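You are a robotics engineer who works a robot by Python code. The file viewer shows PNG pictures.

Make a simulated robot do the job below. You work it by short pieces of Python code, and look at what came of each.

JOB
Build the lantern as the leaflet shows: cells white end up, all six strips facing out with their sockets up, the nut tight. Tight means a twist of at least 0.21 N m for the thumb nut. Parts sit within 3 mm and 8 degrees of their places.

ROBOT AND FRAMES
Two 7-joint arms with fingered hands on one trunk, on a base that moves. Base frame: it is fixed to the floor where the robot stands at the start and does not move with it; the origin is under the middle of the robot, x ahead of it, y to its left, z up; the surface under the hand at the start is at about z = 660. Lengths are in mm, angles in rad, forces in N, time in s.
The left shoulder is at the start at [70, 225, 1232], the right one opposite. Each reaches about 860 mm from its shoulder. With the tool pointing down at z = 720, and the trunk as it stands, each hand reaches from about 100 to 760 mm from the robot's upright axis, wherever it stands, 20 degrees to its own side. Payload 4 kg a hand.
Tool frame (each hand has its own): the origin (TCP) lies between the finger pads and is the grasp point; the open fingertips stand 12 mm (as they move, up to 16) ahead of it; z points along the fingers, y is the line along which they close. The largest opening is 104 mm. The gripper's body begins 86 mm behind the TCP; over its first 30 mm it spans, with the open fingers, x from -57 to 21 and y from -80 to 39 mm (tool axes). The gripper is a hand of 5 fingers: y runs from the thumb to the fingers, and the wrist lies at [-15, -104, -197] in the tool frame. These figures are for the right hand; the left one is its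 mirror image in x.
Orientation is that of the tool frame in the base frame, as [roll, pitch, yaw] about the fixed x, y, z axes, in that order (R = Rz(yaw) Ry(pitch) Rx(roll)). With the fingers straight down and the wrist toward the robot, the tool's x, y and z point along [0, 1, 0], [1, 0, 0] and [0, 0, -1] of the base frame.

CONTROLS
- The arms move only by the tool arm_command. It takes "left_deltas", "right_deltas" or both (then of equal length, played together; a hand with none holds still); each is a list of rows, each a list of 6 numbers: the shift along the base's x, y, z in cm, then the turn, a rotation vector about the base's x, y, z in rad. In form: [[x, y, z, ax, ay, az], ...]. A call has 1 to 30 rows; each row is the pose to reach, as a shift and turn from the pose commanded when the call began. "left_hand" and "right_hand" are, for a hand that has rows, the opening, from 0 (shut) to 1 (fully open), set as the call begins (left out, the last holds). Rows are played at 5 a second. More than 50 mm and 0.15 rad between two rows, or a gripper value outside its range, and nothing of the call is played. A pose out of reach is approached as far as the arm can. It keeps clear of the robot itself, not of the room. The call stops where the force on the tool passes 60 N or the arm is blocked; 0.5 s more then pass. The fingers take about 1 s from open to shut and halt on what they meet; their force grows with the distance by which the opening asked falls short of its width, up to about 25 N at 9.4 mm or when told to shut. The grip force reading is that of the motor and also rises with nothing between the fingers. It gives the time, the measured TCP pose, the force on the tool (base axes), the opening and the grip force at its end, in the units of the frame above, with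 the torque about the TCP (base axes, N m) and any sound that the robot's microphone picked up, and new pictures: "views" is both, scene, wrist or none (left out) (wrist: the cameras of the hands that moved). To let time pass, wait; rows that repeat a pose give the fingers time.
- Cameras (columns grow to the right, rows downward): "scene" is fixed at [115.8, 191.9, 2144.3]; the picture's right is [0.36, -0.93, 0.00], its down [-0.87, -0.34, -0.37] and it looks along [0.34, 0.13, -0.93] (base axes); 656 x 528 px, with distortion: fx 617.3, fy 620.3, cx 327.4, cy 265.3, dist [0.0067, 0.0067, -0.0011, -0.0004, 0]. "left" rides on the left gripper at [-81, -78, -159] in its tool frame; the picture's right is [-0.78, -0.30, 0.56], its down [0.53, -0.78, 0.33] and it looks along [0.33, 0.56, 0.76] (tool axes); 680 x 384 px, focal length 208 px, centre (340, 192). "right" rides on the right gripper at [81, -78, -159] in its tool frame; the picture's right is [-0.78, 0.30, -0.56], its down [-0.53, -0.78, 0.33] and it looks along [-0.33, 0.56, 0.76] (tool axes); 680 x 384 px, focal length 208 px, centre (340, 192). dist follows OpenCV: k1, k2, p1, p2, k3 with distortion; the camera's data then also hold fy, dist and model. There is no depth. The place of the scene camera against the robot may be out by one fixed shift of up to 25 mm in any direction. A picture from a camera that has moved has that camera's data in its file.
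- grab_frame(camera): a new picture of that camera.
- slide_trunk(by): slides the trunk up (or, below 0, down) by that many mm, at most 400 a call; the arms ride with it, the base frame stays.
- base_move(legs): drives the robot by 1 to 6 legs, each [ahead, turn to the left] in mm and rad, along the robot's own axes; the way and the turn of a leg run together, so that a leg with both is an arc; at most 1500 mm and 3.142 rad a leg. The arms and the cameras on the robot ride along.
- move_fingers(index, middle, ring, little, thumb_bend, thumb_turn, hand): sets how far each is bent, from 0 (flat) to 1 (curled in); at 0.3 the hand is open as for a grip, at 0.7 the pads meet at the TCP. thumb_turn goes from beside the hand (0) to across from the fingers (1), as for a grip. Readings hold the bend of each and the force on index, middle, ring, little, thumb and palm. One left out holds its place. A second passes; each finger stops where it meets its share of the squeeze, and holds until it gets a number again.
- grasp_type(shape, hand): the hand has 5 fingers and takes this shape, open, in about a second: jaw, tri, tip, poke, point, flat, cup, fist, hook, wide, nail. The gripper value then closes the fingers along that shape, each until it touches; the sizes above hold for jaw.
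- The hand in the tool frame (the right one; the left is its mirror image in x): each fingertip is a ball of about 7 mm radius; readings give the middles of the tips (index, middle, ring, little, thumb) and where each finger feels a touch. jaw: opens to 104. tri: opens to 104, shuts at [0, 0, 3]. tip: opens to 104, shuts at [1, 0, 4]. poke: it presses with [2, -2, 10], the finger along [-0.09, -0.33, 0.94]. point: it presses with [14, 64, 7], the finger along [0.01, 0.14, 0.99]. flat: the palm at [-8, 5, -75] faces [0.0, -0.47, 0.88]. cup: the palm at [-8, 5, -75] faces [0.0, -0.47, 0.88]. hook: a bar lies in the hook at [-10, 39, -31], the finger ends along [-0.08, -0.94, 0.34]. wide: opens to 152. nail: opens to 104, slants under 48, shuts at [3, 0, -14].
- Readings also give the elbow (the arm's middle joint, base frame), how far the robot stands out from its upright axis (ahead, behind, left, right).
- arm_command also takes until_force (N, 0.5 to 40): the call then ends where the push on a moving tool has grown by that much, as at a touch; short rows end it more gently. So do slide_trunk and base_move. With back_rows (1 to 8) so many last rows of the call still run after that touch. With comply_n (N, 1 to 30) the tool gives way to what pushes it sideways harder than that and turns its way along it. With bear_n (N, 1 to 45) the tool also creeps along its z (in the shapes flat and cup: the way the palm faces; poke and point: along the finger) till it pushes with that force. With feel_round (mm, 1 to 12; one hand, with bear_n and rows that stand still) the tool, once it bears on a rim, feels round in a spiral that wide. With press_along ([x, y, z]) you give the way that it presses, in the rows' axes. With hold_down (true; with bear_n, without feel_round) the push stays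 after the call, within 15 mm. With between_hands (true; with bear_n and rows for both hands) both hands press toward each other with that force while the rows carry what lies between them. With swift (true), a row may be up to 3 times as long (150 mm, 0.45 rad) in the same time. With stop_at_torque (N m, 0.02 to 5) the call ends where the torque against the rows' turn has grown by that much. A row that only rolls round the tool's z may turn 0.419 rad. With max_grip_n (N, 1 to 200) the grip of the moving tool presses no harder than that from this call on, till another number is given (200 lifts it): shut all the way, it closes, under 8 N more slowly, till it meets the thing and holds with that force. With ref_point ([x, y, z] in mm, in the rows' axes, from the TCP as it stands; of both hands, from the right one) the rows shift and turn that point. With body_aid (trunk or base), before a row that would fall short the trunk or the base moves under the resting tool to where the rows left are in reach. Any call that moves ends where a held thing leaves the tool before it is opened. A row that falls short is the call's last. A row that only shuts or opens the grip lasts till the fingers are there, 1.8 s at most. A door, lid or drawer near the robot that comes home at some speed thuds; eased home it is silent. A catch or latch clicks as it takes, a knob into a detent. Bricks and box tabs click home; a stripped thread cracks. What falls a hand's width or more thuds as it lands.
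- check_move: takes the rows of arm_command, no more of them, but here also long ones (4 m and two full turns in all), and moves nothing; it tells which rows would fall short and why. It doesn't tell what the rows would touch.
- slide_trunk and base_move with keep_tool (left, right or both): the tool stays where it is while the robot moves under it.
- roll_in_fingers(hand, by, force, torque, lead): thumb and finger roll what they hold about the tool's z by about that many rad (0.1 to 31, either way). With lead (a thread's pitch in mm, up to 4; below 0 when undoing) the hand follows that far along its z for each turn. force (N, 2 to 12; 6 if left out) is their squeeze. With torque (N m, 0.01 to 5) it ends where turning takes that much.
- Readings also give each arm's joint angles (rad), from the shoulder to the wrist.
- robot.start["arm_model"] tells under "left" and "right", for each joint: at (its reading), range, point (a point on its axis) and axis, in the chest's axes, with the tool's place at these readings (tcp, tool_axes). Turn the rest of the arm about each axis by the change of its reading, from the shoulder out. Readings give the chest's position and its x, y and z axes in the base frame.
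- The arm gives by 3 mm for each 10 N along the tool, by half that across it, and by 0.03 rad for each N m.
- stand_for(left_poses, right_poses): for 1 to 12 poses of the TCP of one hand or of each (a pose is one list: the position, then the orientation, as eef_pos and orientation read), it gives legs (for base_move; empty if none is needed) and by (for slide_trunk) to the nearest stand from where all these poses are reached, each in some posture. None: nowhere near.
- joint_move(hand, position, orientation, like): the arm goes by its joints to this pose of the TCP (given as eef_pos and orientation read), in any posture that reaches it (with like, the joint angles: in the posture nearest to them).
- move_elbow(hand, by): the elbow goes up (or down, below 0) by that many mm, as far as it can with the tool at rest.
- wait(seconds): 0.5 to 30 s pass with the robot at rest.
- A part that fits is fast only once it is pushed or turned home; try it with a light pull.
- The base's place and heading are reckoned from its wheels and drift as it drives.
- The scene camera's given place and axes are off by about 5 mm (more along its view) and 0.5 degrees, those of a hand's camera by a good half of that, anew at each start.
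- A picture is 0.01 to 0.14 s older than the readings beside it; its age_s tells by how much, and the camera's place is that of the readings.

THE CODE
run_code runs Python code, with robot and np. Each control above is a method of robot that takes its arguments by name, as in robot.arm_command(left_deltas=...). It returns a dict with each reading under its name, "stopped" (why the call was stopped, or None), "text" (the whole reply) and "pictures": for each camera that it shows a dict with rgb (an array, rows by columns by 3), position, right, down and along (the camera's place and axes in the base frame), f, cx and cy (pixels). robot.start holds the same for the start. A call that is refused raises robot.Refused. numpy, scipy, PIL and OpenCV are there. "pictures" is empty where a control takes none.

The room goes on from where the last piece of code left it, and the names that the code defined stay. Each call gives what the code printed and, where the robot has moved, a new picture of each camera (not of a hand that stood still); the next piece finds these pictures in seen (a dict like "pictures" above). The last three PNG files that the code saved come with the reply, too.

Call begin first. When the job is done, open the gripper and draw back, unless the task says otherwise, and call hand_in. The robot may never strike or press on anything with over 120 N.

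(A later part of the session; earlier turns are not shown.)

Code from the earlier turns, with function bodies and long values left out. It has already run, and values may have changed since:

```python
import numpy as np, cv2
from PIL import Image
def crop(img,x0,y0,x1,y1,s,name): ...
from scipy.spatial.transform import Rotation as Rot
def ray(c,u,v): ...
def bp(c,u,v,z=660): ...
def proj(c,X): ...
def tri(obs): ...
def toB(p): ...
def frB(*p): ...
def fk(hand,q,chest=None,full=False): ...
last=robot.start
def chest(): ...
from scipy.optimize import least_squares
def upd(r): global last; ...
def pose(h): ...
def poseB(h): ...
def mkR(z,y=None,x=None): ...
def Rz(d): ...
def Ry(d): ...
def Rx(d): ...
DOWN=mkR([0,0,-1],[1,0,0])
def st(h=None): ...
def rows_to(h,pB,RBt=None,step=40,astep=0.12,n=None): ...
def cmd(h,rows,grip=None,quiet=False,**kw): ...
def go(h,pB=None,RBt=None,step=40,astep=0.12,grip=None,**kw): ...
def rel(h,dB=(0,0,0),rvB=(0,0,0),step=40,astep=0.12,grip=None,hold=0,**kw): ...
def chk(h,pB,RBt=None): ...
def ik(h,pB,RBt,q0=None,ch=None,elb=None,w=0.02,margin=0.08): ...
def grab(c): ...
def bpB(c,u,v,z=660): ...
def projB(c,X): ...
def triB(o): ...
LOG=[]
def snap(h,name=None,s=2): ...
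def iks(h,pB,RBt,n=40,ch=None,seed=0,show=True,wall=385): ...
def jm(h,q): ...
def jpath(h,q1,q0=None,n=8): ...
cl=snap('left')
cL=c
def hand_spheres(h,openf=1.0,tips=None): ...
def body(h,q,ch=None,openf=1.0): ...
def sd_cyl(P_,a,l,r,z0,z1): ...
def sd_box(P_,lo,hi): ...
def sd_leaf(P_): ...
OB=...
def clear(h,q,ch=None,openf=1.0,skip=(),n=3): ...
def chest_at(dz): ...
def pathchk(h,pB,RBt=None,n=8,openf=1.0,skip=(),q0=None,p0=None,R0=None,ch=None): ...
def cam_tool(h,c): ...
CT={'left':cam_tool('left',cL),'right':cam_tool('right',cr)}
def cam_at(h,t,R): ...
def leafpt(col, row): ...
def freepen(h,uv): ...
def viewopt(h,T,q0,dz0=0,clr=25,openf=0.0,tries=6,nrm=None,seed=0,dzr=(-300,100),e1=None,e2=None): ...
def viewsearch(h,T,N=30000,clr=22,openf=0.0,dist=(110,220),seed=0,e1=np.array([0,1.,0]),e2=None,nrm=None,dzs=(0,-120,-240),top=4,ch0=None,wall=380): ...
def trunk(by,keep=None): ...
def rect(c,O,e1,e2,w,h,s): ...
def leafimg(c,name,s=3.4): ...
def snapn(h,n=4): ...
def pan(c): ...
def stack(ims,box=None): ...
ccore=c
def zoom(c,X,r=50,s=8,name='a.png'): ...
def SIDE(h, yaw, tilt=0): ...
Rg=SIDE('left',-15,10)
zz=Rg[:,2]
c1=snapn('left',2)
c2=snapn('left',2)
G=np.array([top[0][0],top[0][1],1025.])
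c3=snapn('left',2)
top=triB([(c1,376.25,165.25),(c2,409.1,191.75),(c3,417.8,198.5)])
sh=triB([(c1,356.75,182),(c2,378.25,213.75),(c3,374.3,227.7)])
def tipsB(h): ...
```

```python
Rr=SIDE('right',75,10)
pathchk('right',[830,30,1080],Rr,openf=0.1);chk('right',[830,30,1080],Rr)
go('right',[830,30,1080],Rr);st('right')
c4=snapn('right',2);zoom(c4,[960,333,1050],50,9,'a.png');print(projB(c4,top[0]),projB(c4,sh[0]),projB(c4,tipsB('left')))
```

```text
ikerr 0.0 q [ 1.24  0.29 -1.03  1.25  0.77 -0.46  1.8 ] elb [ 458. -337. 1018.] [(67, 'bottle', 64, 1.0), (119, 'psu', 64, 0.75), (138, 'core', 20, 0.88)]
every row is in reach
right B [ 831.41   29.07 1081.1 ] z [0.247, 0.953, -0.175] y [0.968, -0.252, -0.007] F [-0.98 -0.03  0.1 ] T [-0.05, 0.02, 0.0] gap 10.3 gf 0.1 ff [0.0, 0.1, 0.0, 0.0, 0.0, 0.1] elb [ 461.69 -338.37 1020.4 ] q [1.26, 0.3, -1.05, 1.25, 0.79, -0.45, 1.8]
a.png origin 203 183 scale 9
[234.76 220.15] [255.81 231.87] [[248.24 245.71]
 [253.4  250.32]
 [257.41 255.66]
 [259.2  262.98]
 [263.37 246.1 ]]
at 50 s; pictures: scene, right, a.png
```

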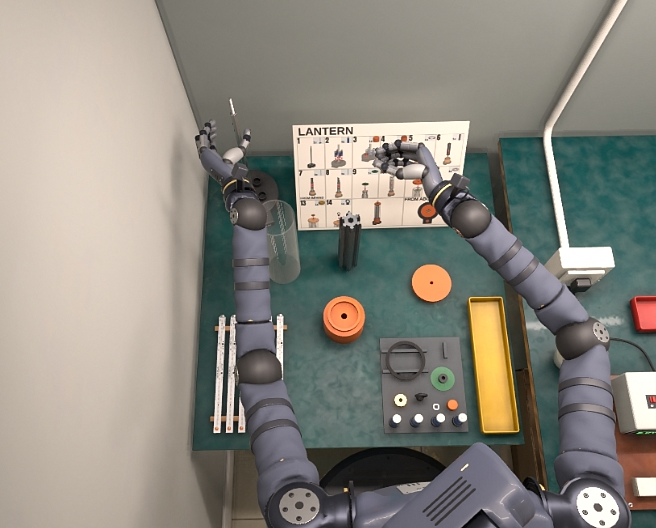

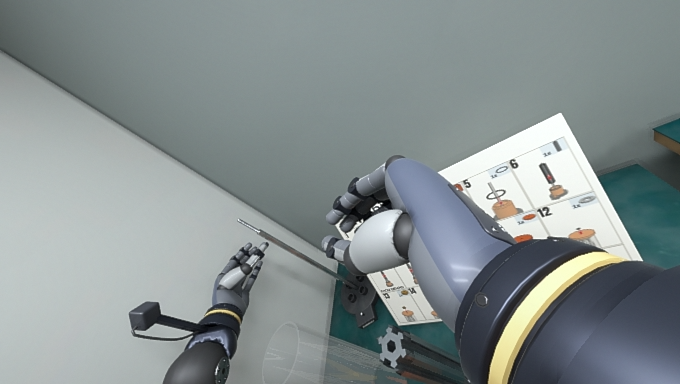

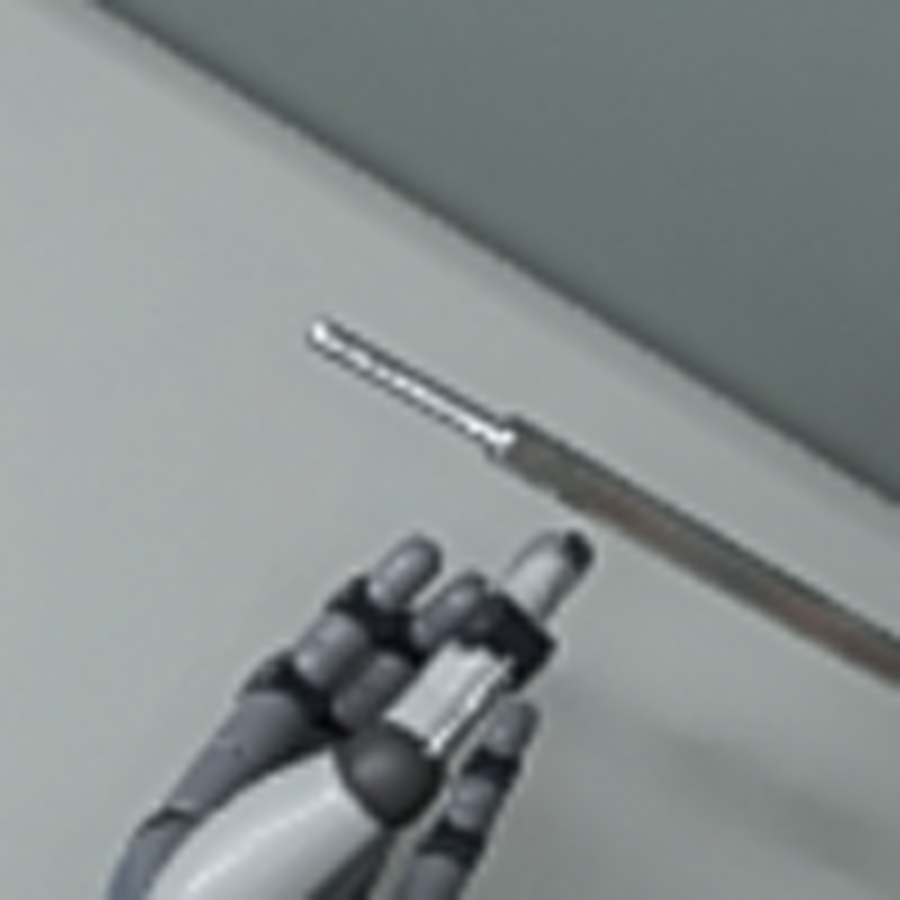

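```python
top=triB([(c2,409.1,191.75),(c3,417.8,198.5),(c4,236.8,220.5)]);sh=triB([(c2,378.25,213.75),(c3,374.3,227.7),(c4,257.8,232.7)]);print(top,sh)
G=np.array([(top[0][0]+sh[0][0])/2,(top[0][1]+sh[0][1])/2,1020.])
go('left',G+1.0*zz,Rg,step=15,grip=0.4);go('left',G+1.0*zz,Rg);st('left')
def hold(h,grip=None,n=3,**kw): return cmd(h,[[0]*6]*n,grip,**kw)
hold('left',0.0,4,max_grip_n=200);st('left');print(last['left_fingertips'])
c=snapn('right',2);zoom(c,G,50,9,'a.png');
```

```text
(array([ 968.27,  333.74, 1095.31]), [array([-0.5,  1.7]), array([-1.3, -0.8]), array([-0.9, -0.6])]) (array([ 968.8 ,  333.99, 1042.97]), [array([-0.3,  1.5]), array([-2.1, -0.2]), array([-0.9, -1. ])])
left B [ 967.75  332.83 1020.9 ] z [0.952, -0.255, -0.168] y [0.259, 0.966, 0.007] F [-0.65  0.27 -0.1 ] T [0.03, 0.02, -0.02] gap 40.8 gf 0.0 ff [0.1, 0.1, 0.1, 0.0, 0.1, 0.0] elb [444.94 258.66 978.8 ] q [1.09, 0.22, -0.15, 0.74, -0.48, -0.5, 2.16]
left B [ 968.41  333.1  1020.5 ] z [0.952, -0.256, -0.17] y [0.262, 0.965, 0.012] F [1.   1.64 1.1 ] T [0.13, 0.05, -0.01] gap 7.9 gf 24.9 ff [12.8, 7.6, 5.0, 0.0, 23.2, 0.0] elb [445.02 259.39 983.4 ] q [1.09, 0.22, -0.15, 0.74, -0.48, -0.5, 2.16]
[[-4.7, 13.5, 4.0], [9.7, 13.8, 4.2], [27.3, 10.3, -0.1], [41.7, 9.5, -12.4], [0.7, -8.8, 1.8]]
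a.png origin 215 187 scale 9
at 54 s; pictures: scene, left, a.png
```

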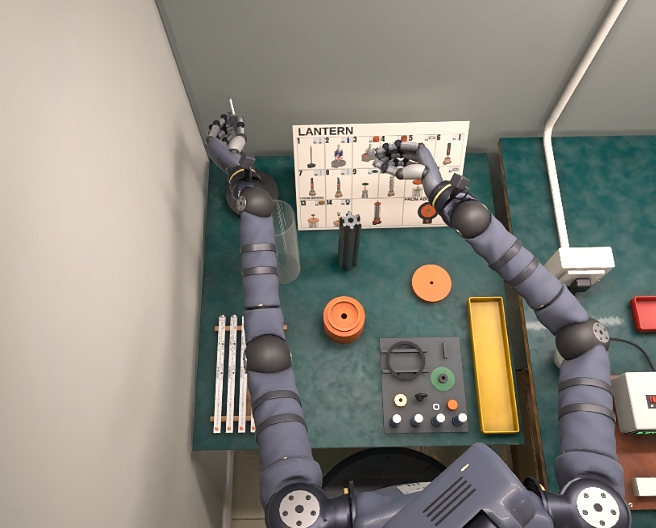

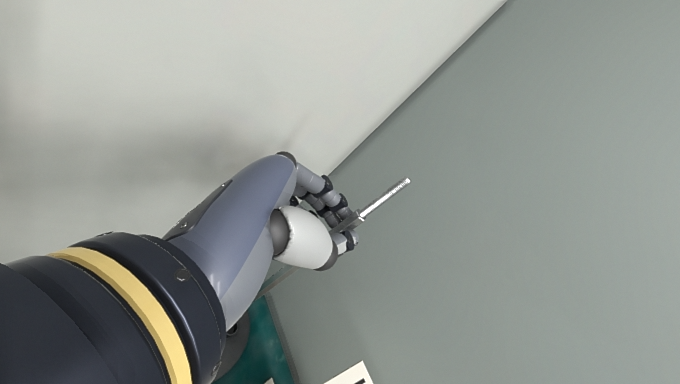

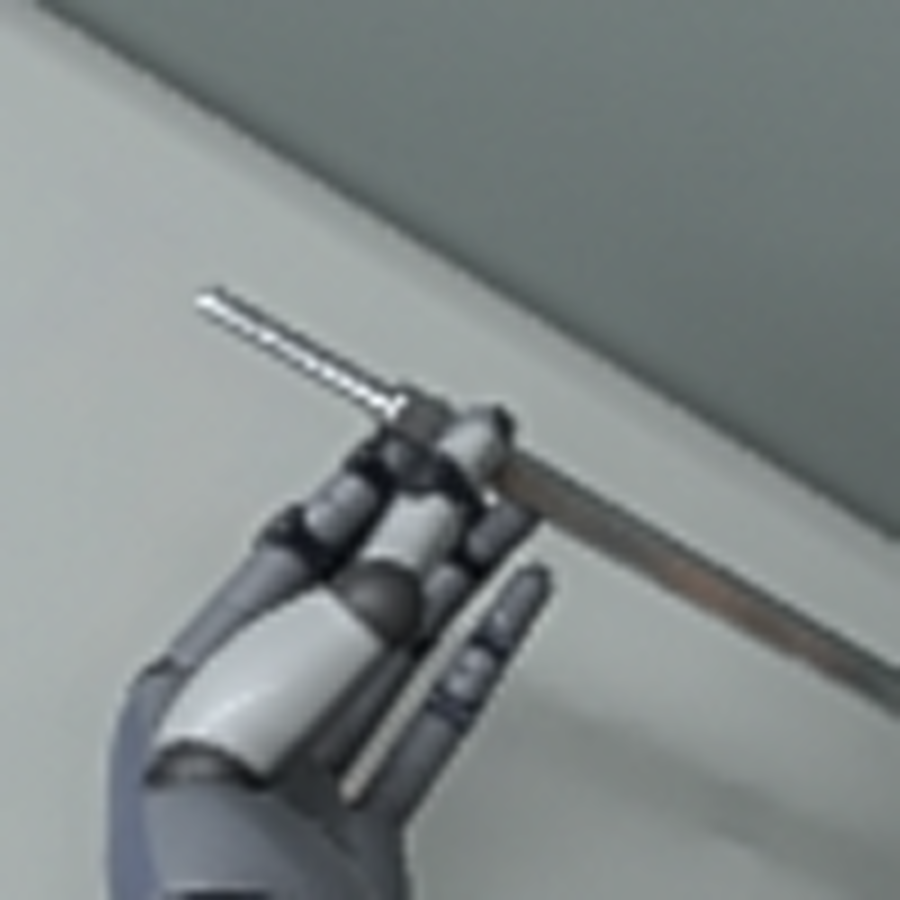

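```python
for i in range(3):
    rel('left',[0,0,3],hold=2);st('left')
    if abs(last['left_ft_force'][2])>20:break
print(last['left_fingertips'])
c=snapn('right',2);zoom(c,G,50,9,'a.png');
```

```text
left B [ 968.98  332.65 1020.7 ] z [0.951, -0.254, -0.174] y [0.259, 0.966, 0.008] F [ 1.5   1.54 -2.8 ] T [0.11, 0.05, -0.04] gap 7.9 gf 25.1 ff [12.7, 7.6, 5.1, 0.0, 23.2, 0.1] elb [445.62 261.63 980.3 ] q [1.09, 0.22, -0.15, 0.75, -0.48, -0.51, 2.16]
left B [ 969.14  334.1  1021.9 ] z [0.951, -0.254, -0.176] y [0.259, 0.966, 0.007] F [ 0.23  1.09 -8.6 ] T [0.08, 0.1, -0.05] gap 7.9 gf 25.1 ff [12.5, 7.4, 5.1, 0.0, 23.2, 0.0] elb [445.62 261.63 980.3 ] q [1.09, 0.22, -0.15, 0.76, -0.47, -0.52, 2.15]
left B [ 970.3   336.65 1023.6 ] z [0.951, -0.254, -0.177] y [0.259, 0.966, 0.006] F [ -0.73   0.84 -13.7 ] T [0.08, 0.11, -0.03] gap 7.8 gf 24.8 ff [11.2, 7.0, 6.7, 0.1, 22.9, 0.0] elb [445.78 257.02 981.4 ] q [1.1, 0.22, -0.15, 0.76, -0.46, -0.52, 2.14]
[[-4.8, 12.2, 3.7], [10.5, 13.7, 4.1], [27.3, 10.3, -0.1], [41.7, 9.5, -12.4], [2.8, -8.6, 1.5]]
a.png origin 215 188 scale 9
at 57 s; pictures: scene, left, a.png
```

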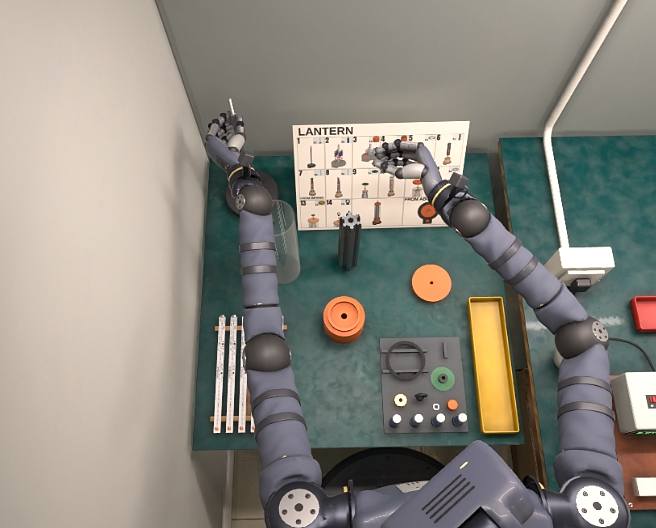

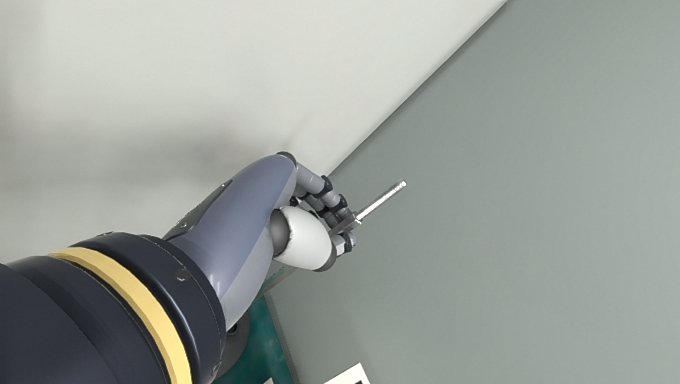

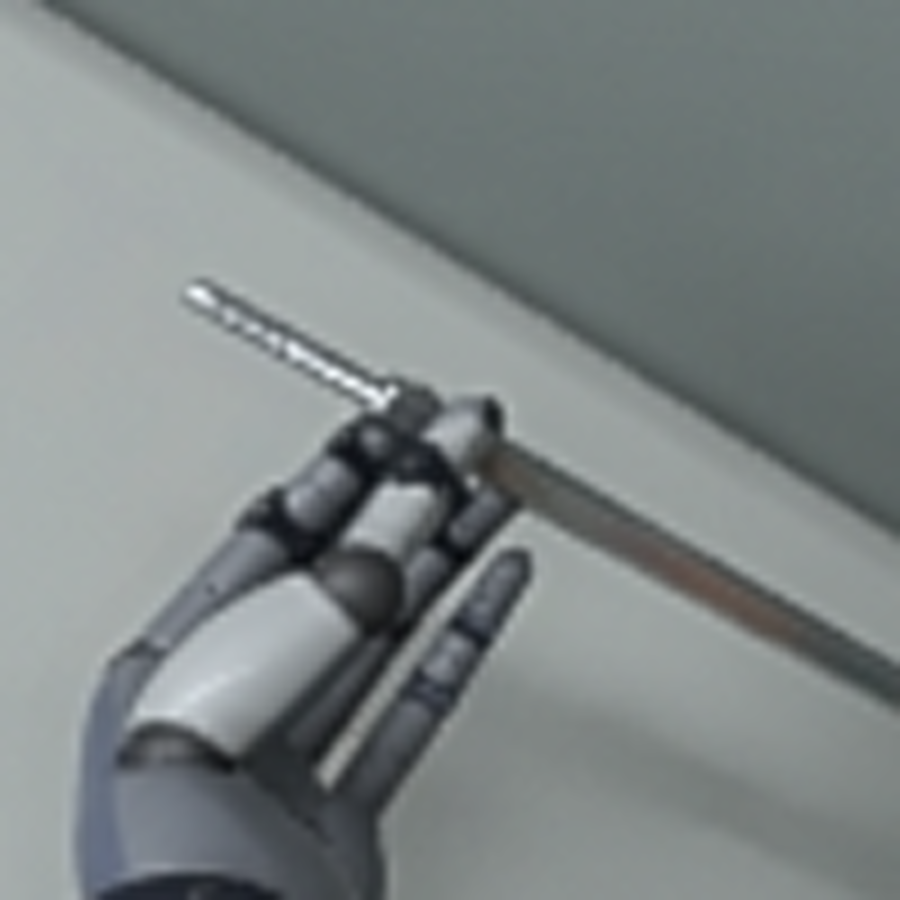

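```python
for i in range(3):
    rel('left',[0,0,2.5],hold=2);st('left')
    if abs(last['left_ft_force'][2])>20:break
print(last['left_fingertips'])
c=snapn('right',2);zoom(c,G,50,9,'a.png');zoom(c,[965,333,680],40,10,'b.png');
```

```text
left B [ 971.2   335.41 1024.6 ] z [0.951, -0.253, -0.179] y [0.258, 0.966, 0.005] F [ -1.    0.2 -15.4] T [0.1, 0.06, -0.05] gap 7.9 gf 24.7 ff [11.3, 6.8, 6.5, 0.0, 22.5, 0.0] elb [448.88 262.45 982.7 ] q [1.1, 0.22, -0.15, 0.75, -0.46, -0.52, 2.13]
left B [ 971.72  336.17 1028.3 ] z [0.951, -0.253, -0.177] y [0.258, 0.966, 0.005] F [ -0.26  -0.11 -16.6 ] T [0.13, 0.05, -0.01] gap 7.9 gf 25.4 ff [11.1, 6.7, 5.2, 0.0, 22.0, 0.1] elb [450.6  258.49 986.7 ] q [1.1, 0.22, -0.15, 0.75, -0.46, -0.52, 2.13]
left B [ 971.24  336.04 1032.4 ] z [0.951, -0.254, -0.176] y [0.259, 0.966, 0.008] F [  0.27   1.19 -15.  ] T [0.15, 0.03, 0.0] gap 7.8 gf 24.7 ff [11.1, 6.4, 5.1, 0.0, 20.8, 0.0] elb [450.03 262.08 986.4 ] q [1.11, 0.22, -0.15, 0.75, -0.45, -0.52, 2.13]
[[-5.0, 11.6, 2.7], [11.3, 13.7, 3.5], [27.3, 10.3, -0.1], [41.7, 9.5, -12.4], [-0.1, -9.1, 2.1]]
a.png origin 215 187 scale 9
b.png origin 318 251 scale 10
at 59 s; pictures: scene, left, a.png, b.png
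```

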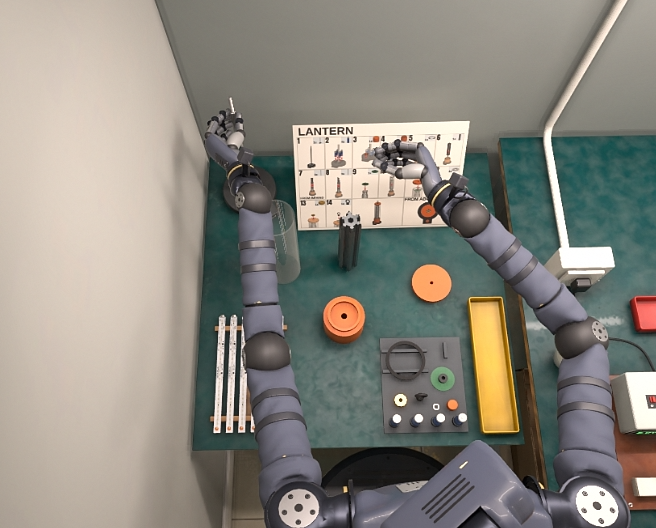

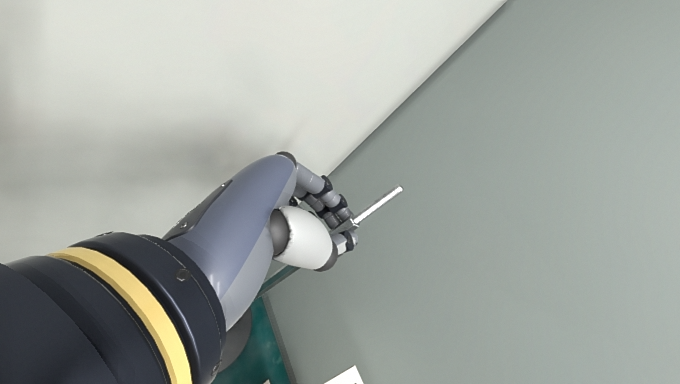

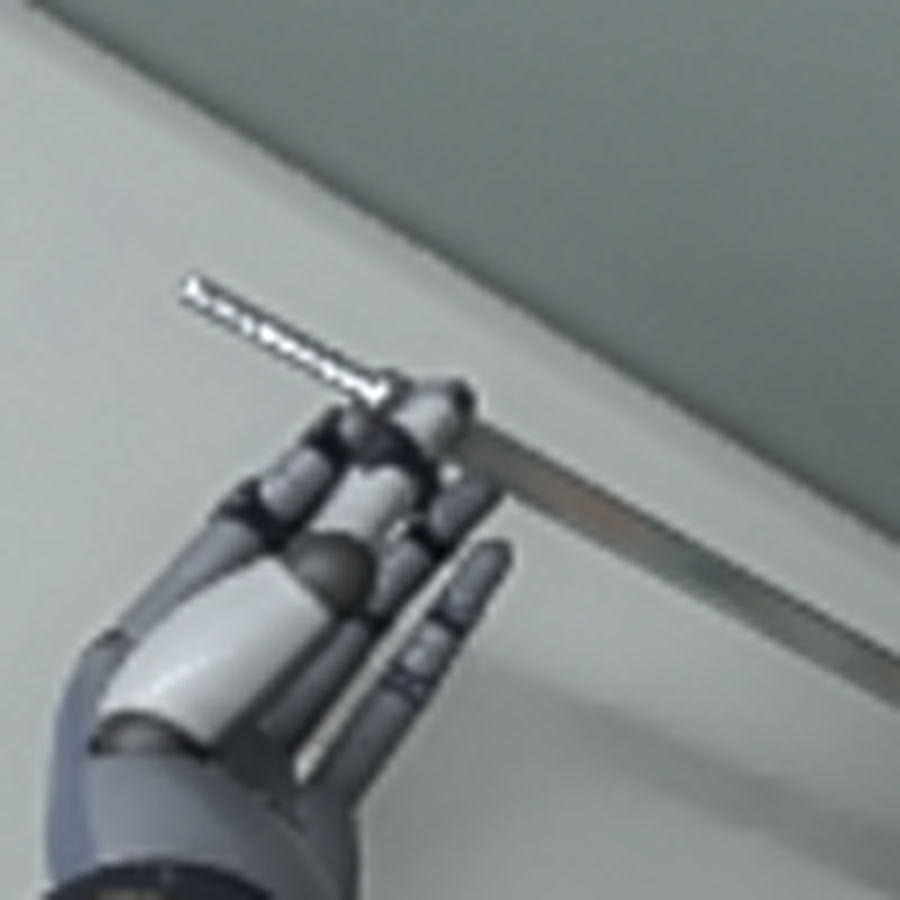

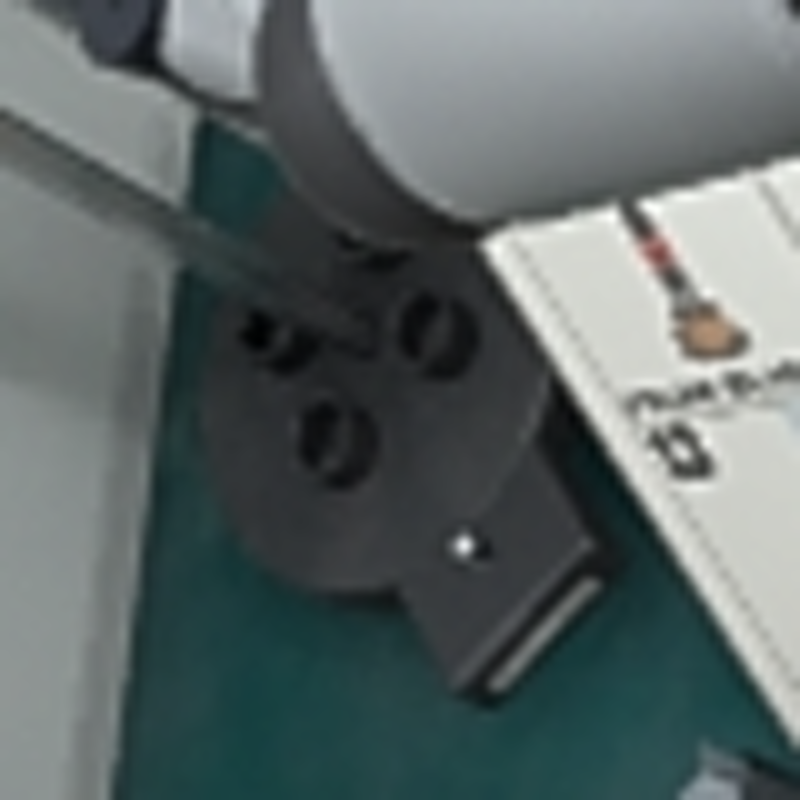

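```python
a=snap('left');r=upd(robot.wait(seconds=1.5));st('left');b=snap('left')
Image.fromarray(np.hstack([zoom(a,(370,215),45,7,None),zoom(b,(370,215),45,7,None)])).save('a.png')
for i in range(8):
    rel('left',[0,0,-2.5],hold=1);f=last['left_ft_force'][2];print(poseB('left')[0],toB(last['left_ft_force']))
    if f>-2.5:break
```

```text
left B [ 971.31  335.69 1032.4 ] z [0.951, -0.255, -0.176] y [0.26, 0.965, 0.008] F [  0.12   0.82 -13.9 ] T [0.12, 0.08, -0.03] gap 7.8 gf 24.8 ff [11.2, 6.5, 4.9, 0.0, 20.7, 0.0] elb [450.03 262.08 986.4 ] q [1.11, 0.22, -0.15, 0.75, -0.45, -0.52, 2.13]
[ 972.17  334.36 1031.6 ] [  0.43   0.26 -12.1 ]
[ 971.83  334.07 1031.1 ] [ 3.06  1.66 -6.7 ]
[ 972.15  334.05 1031.5 ] [ 3.13  2.6  -3.7 ]
[ 971.85  333.85 1031.4 ] [ 2.07  2.39 -1.9 ]
at 63 s; pictures: scene, a.png
```

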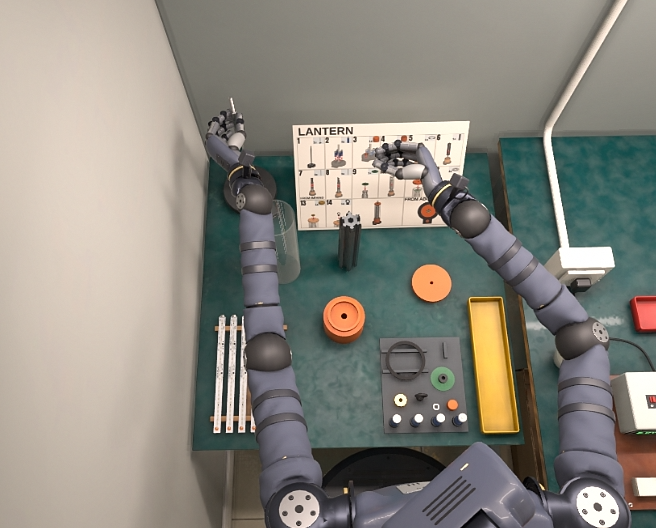

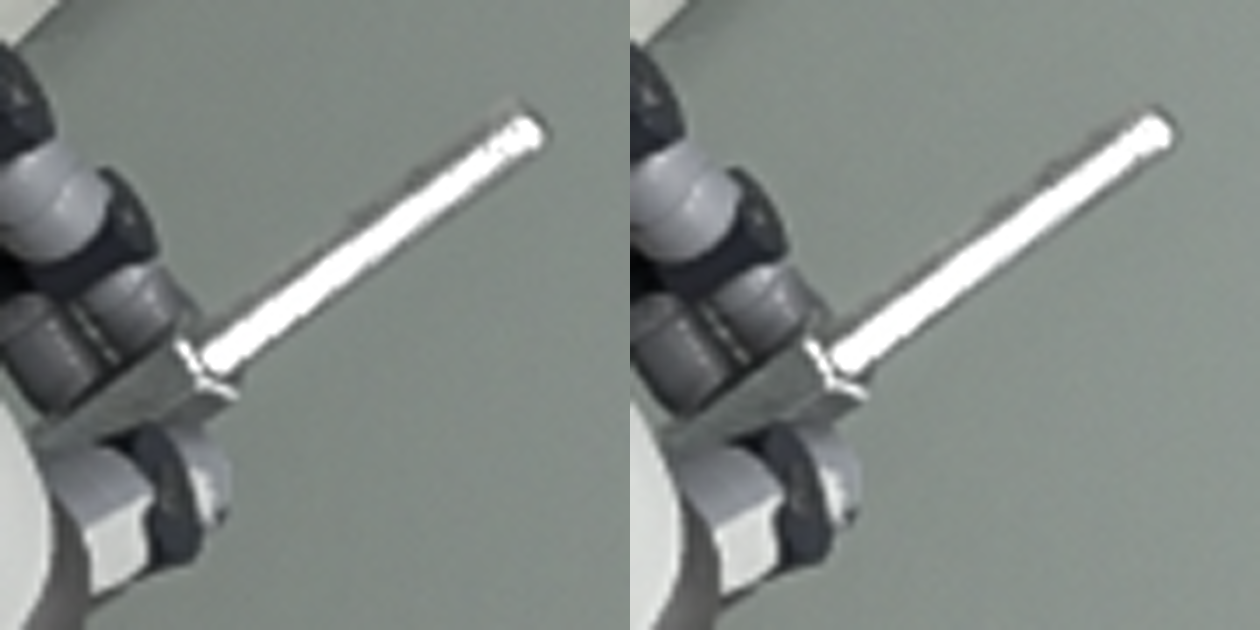

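```python
rel('left',[1.5,1.5,-1],hold=1);st('left')
hold('left',0.15,3);st('left');hold('left',0.45,2)
p,_=poseB('left');go('left',p-70*zz,Rg,step=25);
pathchk('left',[700,300,1120],Rg,openf=.45)
go('left',[760,300,1110],Rg);st('left')
cA=snapn('left',2);cB=snapn('right',2)
```

```text
left B [ 971.96  335.42 1030.8 ] z [0.953, -0.257, -0.163] y [0.263, 0.965, 0.016] F [ 3.43  1.51 -1.4 ] T [0.15, -0.01, 0.0] gap 7.9 gf 24.9 ff [12.6, 7.1, 4.9, 0.0, 19.9, 0.0] elb [445.35 260.44 984.5 ] q [1.11, 0.22, -0.14, 0.73, -0.48, -0.49, 2.15]
left B [ 970.6   335.55 1031.9 ] z [0.954, -0.254, -0.161] y [0.26, 0.966, 0.015] F [-0.39  2.21  0.6 ] T [0.0, 0.0, 0.05] gap 18.4 gf 0.1 ff [2.1, 0.6, 0.1, 0.1, 0.0, 0.1] elb [445.35 260.44 984.5 ] q [1.11, 0.22, -0.14, 0.73, -0.48, -0.49, 2.15]
ikerr 0.0 q [ 0.6   0.39 -0.03  2.16 -0.13 -1.41  1.85] elb [341. 317. 871.] [(32, 'wall', 23, 0.12), (71, 'rod', 34, 0.12), (74, 'tube', 44, 0.12), (138, 'strips', 64, 1.0)]
left B [ 758.97  299.15 1111.5 ] z [0.951, -0.254, -0.176] y [0.257, 0.967, -0.006] F [-0.3 -0.2  0.5] T [0.04, -0.02, -0.01] gap 46.9 gf 0.0 ff [0.0, 0.0, 0.1, 0.1, 0.0, 0.0] elb [359.4 309.6 884.8] q [0.68, 0.37, -0.09, 1.94, -0.17, -1.28, 1.89]
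at 69 s; pictures: scene, left
```

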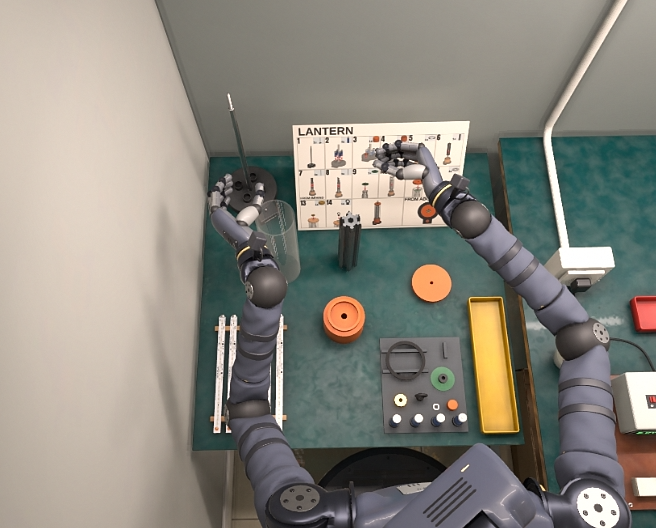

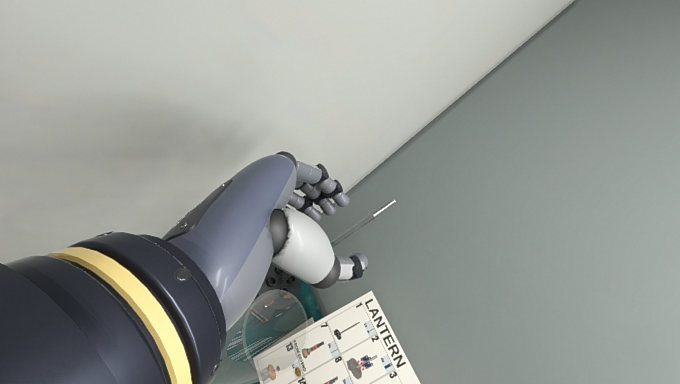

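```python
for c in LOG:
    p,M=cam_tool(c['hand'],c);print(c['id'],c['hand'],p,np.degrees(Rot.from_matrix(M@CT[c['hand']][1].T).as_rotvec()),c['f'])
print(hasattr(cv2,'SIFT_create'),cv2.__version__)
```

```text
0 right [  80.36  -78.91 -158.62] [-0.18  0.09  0.04] 207.7
1 right [  78.8   -77.25 -159.99] [-0.   -0.11  0.2 ] 207.7
2 right [  80.4   -79.34 -160.6 ] [ 0.02 -0.08  0.23] 207.7
3 right [  81.51  -78.48 -159.08] [0.06 0.03 0.02] 207.7
4 left [ -80.51  -77.81 -158.86] [0.18 0.06 0.13] 207.7
5 right [  80.76  -78.82 -159.56] [-0.  0. -0.] 207.7
6 left [ -81.42  -77.65 -159.26] [ 0. -0.  0.] 207.7
7 right [  81.02  -76.81 -159.87] [ 0.05 -0.05  0.17] 207.7
8 right [  81.14  -79.38 -159.4 ] [-0.03 -0.12 -0.  ] 207.7
9 right [  81.01  -78.76 -159.87] [ 0.09 -0.06  0.2 ] 207.7
10 right [  79.87  -77.55 -159.75] [-0.01 -0.09  0.27] 207.7
11 right [  79.95  -79.05 -161.19] [-0.14  0.16  0.08] 207.7
12 right [  81.06  -77.5  -161.02] [-0.01 -0.05  0.21] 207.7
13 right [  80.27  -77.68 -161.09] [-0.03 -0.07  0.05] 207.7
14 left [ -80.58  -79.61 -159.24] [0.03 0.15 0.14] 207.7
15 left [ -81.51  -77.75 -159.34] [ 0.08  0.11 -0.06] 207.7
16 left [ -82.32  -80.73 -158.18] [ 0.12 -0.04 -0.02] 207.7
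17 right [  80.03  -80.12 -160.93] [-0.1  -0.05  0.15] 207.7
18 right [  79.92  -80.16 -160.98] [-0.15 -0.03  0.15] 207.7
19 right [  81.77  -79.28 -161.4 ] [-0.25 -0.05  0.18] 207.7
20 right [  81.71  -78.35 -161.21] [-0.24 -0.07  0.19] 207.7
21 left [ -80.67  -79.15 -157.02] [0.04 0.05 0.  ] 207.7
22 left [ -80.6   -79.24 -157.03] [ 0.02  0.01 -0.01] 207.7
23 left [ -80.13  -78.39 -157.46] [0.09 0.06 0.06] 207.7
24 right [  80.37  -78.3  -160.47] [0.04 0.08 0.15] 207.7
True 4.12.0
at 69 s; pictures: none, as the robot has not moved
```

```python
def circ(C,r,n=72,ax=None):
    t=np.linspace(0,2*np.pi,n+1);P_=np.c_[np.cos(t),np.sin(t),0*t]*r
    if ax is not None:P_=P_@mkR(ax,y=[0.3,1,0.01]).T
    return np.array(C,float)+P_
def ov(c,curves,ctr=None,r=None,s=None,name='a.png',dots=(),gain=None):
    if ctr is None:
        allp=np.vstack([np.atleast_2d(projB(c,k)) for k in list(curves)+list(dots)]);lo=allp.min(0);hi=allp.max(0);ctr=(lo+hi)/2;r=r or int((hi-lo).max()/2+12)
    elif len(ctr)==3:ctr=projB(c,ctr)
    s=s or max(1,int(700/(2*r)))
    x0=int(round(ctr[0]))-r;y0=int(round(ctr[1]))-r
    im=zoom(c,tuple(ctr),r,s,None).copy()
    if gain:im=(255*(im/255.)**gain).astype(np.uint8)
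    cols=[(255,0,0),(0,255,0),(0,255,255),(255,0,255),(255,255,0)]
    for i,k in enumerate(curves):
        uv=(np.atleast_2d(projB(c,k))-[x0,y0])*s
        if len(k)>12:
            for p in uv:cv2.circle(im,(int(p[0]*16),int(p[1]*16)),16,cols[i%5],-1,cv2.LINE_AA,4)
        else: cv2.polylines(im,[np.round(uv*16).astype(np.int32)],False,cols[i%5],1,cv2.LINE_AA,4)
    for k in dots:
        for p in (np.atleast_2d(projB(c,k))-[x0,y0])*s:cv2.drawMarker(im,(int(p[0]),int(p[1])),(255,0,0),cv2.MARKER_CROSS,9,1)
    cv2.putText(im,f'{x0},{y0} x{s}',(4,14),0,0.5,(255,255,0),1)
    if name:Image.fromarray(im).save(name)
    return im
def hcat(ims,name='a.png'):
    H=max(i.shape[0] for i in ims);Image.fromarray(np.hstack([np.pad(i,((0,H-i.shape[0]),(0,4),(0,0))) for i in ims])).save(name)
for k in ['rod','base']:OB.pop(k)
OB['rod']=lambda P_:sd_cyl(P_,972,336,6,660,1096);OB['base']=lambda P_:sd_cyl(P_,972,336,76,660,690)
OB['tube']=lambda P_:sd_cyl(P_,768,245,42,660,955);OB['core']=lambda P_:sd_cyl(P_,777,78,25,660,912)
Rl=Rz(0)@DOWN
pathchk('left',[600,330,1120],Rl,openf=.45)
Rt=SIDE('right',70,15)
pathchk('right',[720,110,1030],Rt)
```

```text
ikerr 0.0 q [ 1.28  0.98 -0.44  1.8   1.15 -1.93  0.47] elb [ 340.  460. 1074.] [(-67, 'wall', 64, 1.0), (136, 'tube', 27, 0.12), (168, 'strips', 64, 0.12), (289, 'rod', 5, 0.75)]
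ikerr 0.0 q [ 0.99  0.16 -0.98  1.66  0.15 -0.9   2.15] elb [ 433. -294.  941.] [(40, 'bottle', 64, 0.62), (73, 'core', 27, 1.0), (121, 'psu', 64, 0.5), (121, 'tube', 13, 1.0)]
at 69 s; pictures: none, as the robot has not moved
```

```python
OB['wall']=lambda P_:452-P_[:,1]
pathchk('left',[640,300,1130],SIDE('left',-20,15),openf=.45)
go('left',[640,300,1130],SIDE('left',-20,15));st('left')
trunk(60,'both');print(clear('left',last['left_joint angles']),clear('right',last['right_joint angles']))
go('right',[720,110,1030],Rt,grip=1.0);st('right');print(clear('right',last['right_joint angles']))
c1=snapn('right',2);c2=snapn('left',2)
T=[768,245];hcat([ov(c,[circ(T+[955],40),circ(T+[660],40)],name=None) for c in (c1,ccore)])
```

```text
ikerr 0.0 q [ 0.59  0.49  0.07  2.34  0.11 -1.62  1.76] elb [329. 349. 881.] [(48, 'wall', 64, 1.0), (125, 'tube', 27, 0.12), (147, 'strips', 64, 0.5), (165, 'table', 64, 0.88)]
left B [ 640.69  299.55 1126.6 ] z [0.909, -0.33, -0.255] y [0.342, 0.94, 0.004] F [ 0.55 -0.23  0.6 ] T [-0.02, -0.0, -0.01] gap 46.9 gf 0.1 ff [0.1, 0.0, 0.0, 0.0, 0.0, 0.1] elb [325.9  350.88 880.1 ] q [0.56, 0.49, 0.07, 2.35, 0.1, -1.6, 1.77]
trunk None 1169.5
[(59, 'wall', 64), (178, 'strips', 64), (179, 'tube', 20)] [(96, 'bottle', 64), (151, 'psu', 64), (159, 'core', 34)]
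right B [ 721.35  109.48 1031.8 ] z [0.334, 0.906, -0.258] y [0.938, -0.346, 0.0] F [ 0.69 -0.17  0.3 ] T [-0.0, -0.03, 0.03] gap 102.8 gf 0.1 ff [0.1, 0.1, 0.0, 0.0, 0.0, 0.0] elb [ 401.63 -278.35  952.5 ] q [0.81, 0.11, -0.9, 1.61, 0.04, -0.79, 2.05]
[(76, 'core', 27), (78, 'bottle', 64), (124, 'tube', 20)]
Traceback (most recent call last):
  File "code38", line 8, in <module>
    T=[768,245];hcat([ov(c,[circ(T+[955],40),circ(T+[660],40)],name=None) for c in (c1,ccore)])
                      ~~^^^^^^^^^^^^^^^^^^^^^^^^^^^^^^^^^^^^^^^^^^^^^^^^^
  File "code37", line 12, in ov
    im=zoom(c,tuple(ctr),r,s,None).copy()
       ~~~~^^^^^^^^^^^^^^^^^^^^^^^
  File "code25", line 12, in zoom
    im=cv2.resize(pad[y0+400:y0+400+2*r,x0+400:x0+400+2*r],None,fx=s,fy=s,interpolation=cv2.INTER_CUBIC)
cv2.error: OpenCV(4.12.0) /io/opencv/modules/imgproc/src/resize.cpp:4208: error: (-215:Assertion failed) !ssize.empty() in function 'resize'
at 73 s; pictures: scene, right, left
```

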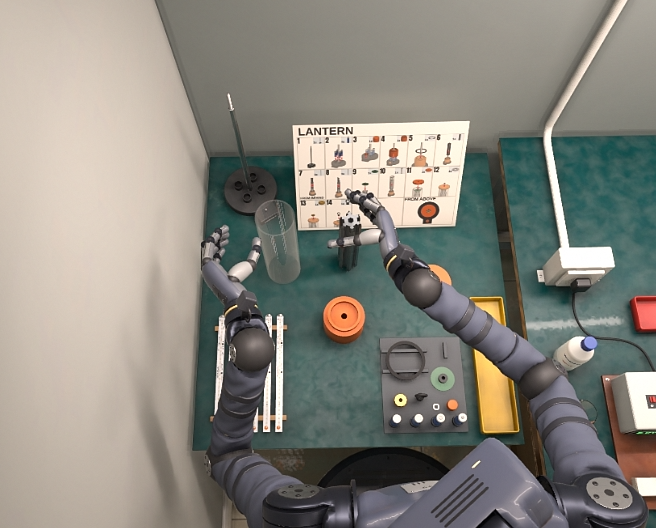

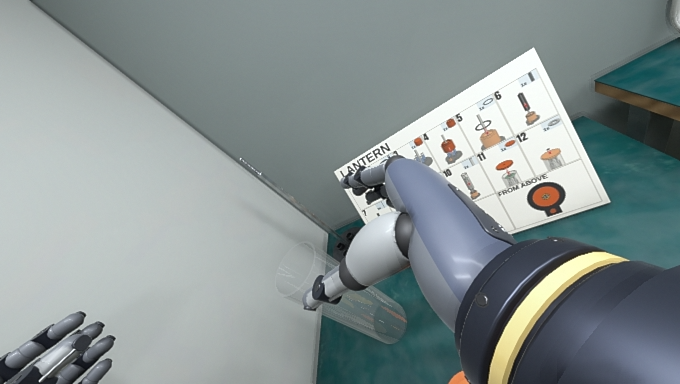

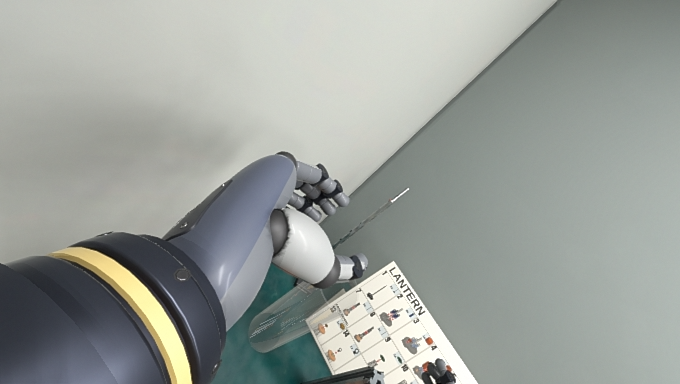

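```python
T=[768,245];cv=[circ(T+[955],40),circ(T+[660],40)]
hcat([ov(c1,cv,name=None,s=4),ov(cL,cv,name=None,s=4)],'a.png');hcat([ov(c2,cv,name=None,s=4),ov(ccore,cv,ctr=(130,90),r=70,name=None,s=4)],'b.png')
```

```text
at 73 s; pictures: a.png, b.png
```

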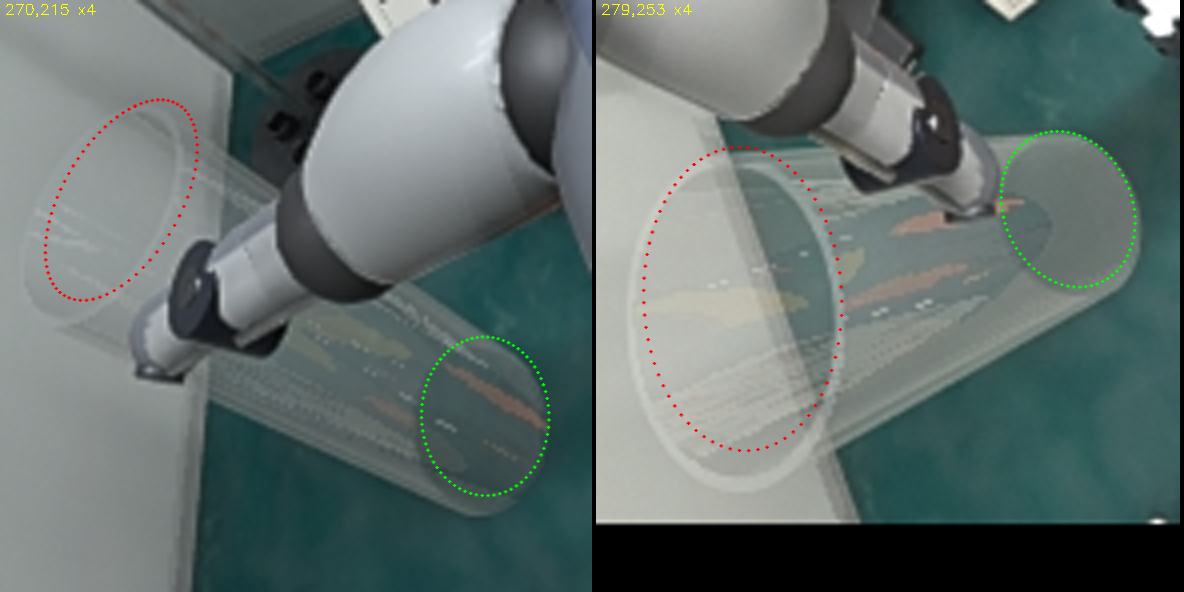

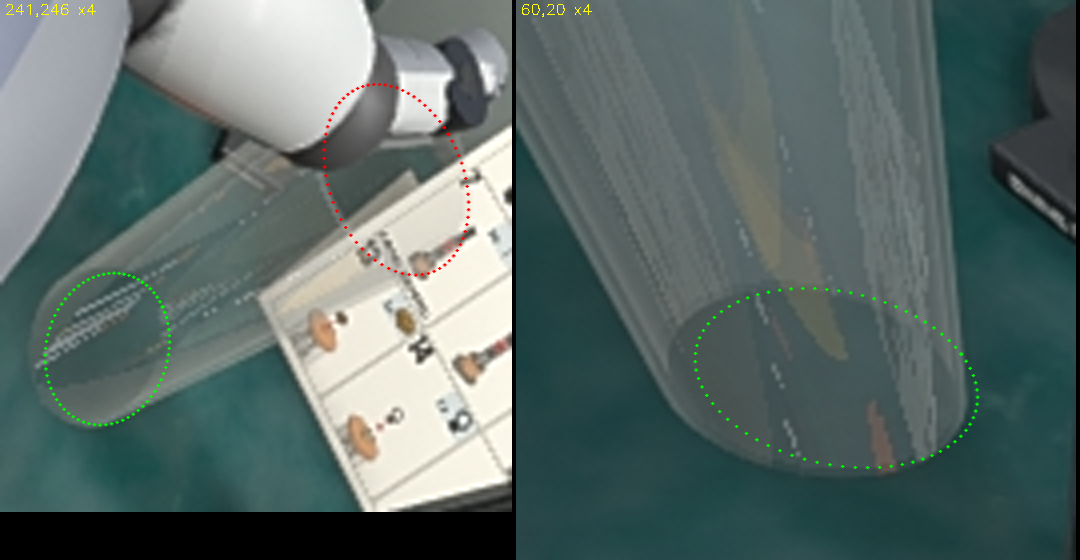

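```python
def Z(o,s,pts_): return [(o[0]+x/s,o[1]+y/s) for x,y in pts_]
def cres(c,C,r,uvs):
    # pixel distance of points from a horizontal circle
    k=projB(c,circ(C,r,360));out=[]
    for u in uvs:
        X=bpB(c,u[0],u[1],C[2]);sg=np.sign(np.hypot(*(X[:2]-np.array(C[:2])))-r)
        d=np.linalg.norm(k-u,axis=1);i=d.argmin()%360;t=k[i+1]-k[i];t/=np.linalg.norm(t);w=np.array(u)-k[i]
        out.append(sg*abs(t[0]*w[1]-t[1]*w[0]))
    return out
tp1=Z((270,215),4,[(22,270),(60,325),(100,128),(160,104),(188,150),(170,235)]);bt1=Z((270,215),4,[(480,518),(548,440)])
tp2=Z((279,253),4,[(31,320),(149,492),(249,330),(139,153)]);bt2=Z((279,253),4,[(544,235)])
bt3=Z((60,20),4,[(151,360),(334,476),(452,400),(284,287)])
s=least_squares(lambda x:np.r_[cres(c1,x[:3],x[3],tp1),cres(cL,x[:3],x[3],tp2),cres(c1,[x[0],x[1],660],x[3],bt1),cres(cL,[x[0],x[1],660],x[3],bt2),cres(ccore,[x[0],x[1],660],x[3],bt3)],[762,243,956,43],diff_step=1e-4)
print(s.x,s.fun)
TU=s.x.copy();OB['tube']=lambda P_:sd_cyl(P_,TU[0],TU[1],TU[3],660,TU[2])
Rt=SIDE('right',70,0);zt=Rt[:,2];Gt=np.array([TU[0],TU[1],900.])
q=pathchk('right',Gt-80*zt+[0,0,100],Rt)
q=pathchk('right',Gt-80*zt,Rt,q0=q,p0=Gt-80*zt+[0,0,100],R0=Rt)
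q=pathchk('right',Gt,Rt,q0=q,p0=Gt-80*zt,R0=Rt)
```

```text
[762.56 246.6  959.05  42.59] [ 1.08  1.24 -0.87 -0.41 -0.51  0.67  0.75  0.06 -0.07  1.05  1.17 -0.99 -0.87 -1.57  0.44 -0.03 -1.32]
ikerr 0.0 q [ 0.62 -0.17 -0.74  1.28 -0.38 -0.35  2.22] elb [ 353. -191.  919.] [(32, 'core', 23, 1.0), (50, 'tube', 20, 1.0), (86, 'bottle', 64, 0.12), (132, 'cells', 64, 1.0)]
ikerr 0.0 q [ 0.48 -0.32 -0.49  1.01 -0.62 -0.    2.16] elb [ 310. -148.  904.] [(-16, 'core', 23, 0.5), (46, 'tube', 13, 0.25), (108, 'housing', 65, 1.0), (120, 'cells', 64, 0.62)]
ikerr 30.3 q [ 0.76 -0.32 -0.87  0.77 -0.96 -0.23  2.92] elb [ 375. -141.  958.] [(-7, 'core', 23, 0.12), (4, 'tube', 13, 1.0), (110, 'housing', 65, 0.12)]
at 73 s; pictures: none, as the robot has not moved
```

```python
Rp=Ry(-25)@Rz(20)@DOWN
pathchk('right',[540,-200,1000],Rp)
go('right',[620,-60,1060],SIDE('right',60,30));go('right',[540,-200,1000],Rp);st('right');print(clear('right',last['right_joint angles']))
Rt=SIDE('left',-30,0);zt=Rt[:,2];Gt=np.array([TU[0],TU[1],912.])+3*zt
P1=Gt-85*zt+[0,0,120];P2=Gt-85*zt
q=pathchk('left',P1,Rt)
q=pathchk('left',P2,Rt,q0=q,p0=P1,R0=Rt)
q=pathchk('left',Gt,Rt,q0=q,p0=P2,R0=Rt)
Rt2=SIDE('left',-70,0);P3=np.array([670,170,1040.]);P4=np.array([660,-20,1040.]);P5=np.array([795,-215,1000.])
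q=pathchk('left',P3,Rt,q0=q,p0=Gt,R0=Rt,skip=['tube'])
q=pathchk('left',P4,Rt2,q0=q,p0=P3,R0=Rt,skip=['tube'])
q=pathchk('left',P5,Rt2,q0=q,p0=P4,R0=Rt2,skip=['tube'])
q=pathchk('left',P5-[0,0,88],Rt2,q0=q,p0=P5,R0=Rt2,skip=['tube'])
```

```text
ikerr 30.9 q [ 2.3   0.9  -2.49  2.43  0.44 -0.87  1.64] elb [ 324. -511. 1303.] [(44, 'bottle', 64, 0.25), (71, 'psu', 64, 0.38), (90, 'core', 20, 0.12), (241, 'jbox', 34, 1.0)]
right B [ 552.87 -176.72 1007.2 ] z [0.388, 0.142, -0.911] y [0.893, 0.184, 0.41] F [-0.55  0.23  1.2 ] T [0.01, -0.02, 0.0] gap 103.5 gf 0.0 ff [0.0, 0.1, 0.0, 0.0, 0.1, 0.0] elb [ 310.44 -526.1  1064.4 ] q [0.92, 1.01, -0.99, 2.51, 0.43, -1.33, 1.17]
[(110, 'psu', 64), (170, 'bottle', 57), (260, 'bench2', 64)]
ikerr 0.0 q [ 0.08  0.35  0.12  2.04  0.06 -0.59  1.85] elb [197. 305. 866.] [(60, 'wall', 23, 0.12), (66, 'tube', 20, 1.0), (178, 'strips', 64, 0.12), (179, 'table', 64, 0.62)]
ikerr 0.0 q [-0.03  0.24  0.12  1.78 -0.02 -0.21  1.83] elb [162. 270. 852.] [(47, 'tube', 13, 0.5), (71, 'wall', 23, 0.12), (152, 'strips', 59, 1.0), (163, 'core', 34, 0.75)]
ikerr 0.0 q [ 0.2   0.11  0.08  1.56 -0.11 -0.2   1.77] elb [235. 226. 855.] [(7, 'tube', 33, 1.0), (77, 'wall', 23, 0.12), (88, 'core', 34, 1.0)]
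ikerr 0.0 q [ 0.07 -0.04 -0.02  2.19 -0.22 -0.69  1.7 ] elb [194. 175. 845.] [(85, 'core', 34, 0.12), (123, 'wall', 23, 0.12), (147, 'strips', 57, 0.12), (159, 'table', 64, 0.5)]
ikerr 0.0 q [ 0.31  0.29 -0.42  2.01  0.41 -0.56  1.61] elb [265. 276. 874.] [(88, 'core', 23, 1.0), (121, 'wall', 64, 1.0), (156, 'strips', 64, 0.88), (158, 'table', 64, 0.62)]
ikerr 0.0 q [ 0.7  -0.25 -0.5   1.05  0.18 -0.21  1.54] elb [369.  98. 941.] [(83, 'core', 23, 0.12), (146, 'wall', 64, 0.12), (149, 'leaf', 27, 1.0), (150, 'strips', 64, 0.25)]
ikerr 0.0 q [ 0.7  -0.25 -0.58  0.77  0.21  0.08  1.56] elb [370.  99. 942.] [(107, 'leaf', 27, 1.0), (133, 'core', 45, 0.75), (140, 'housing', 63, 1.0), (179, 'cells', 64, 0.25)]
at 78 s; pictures: scene, right
```

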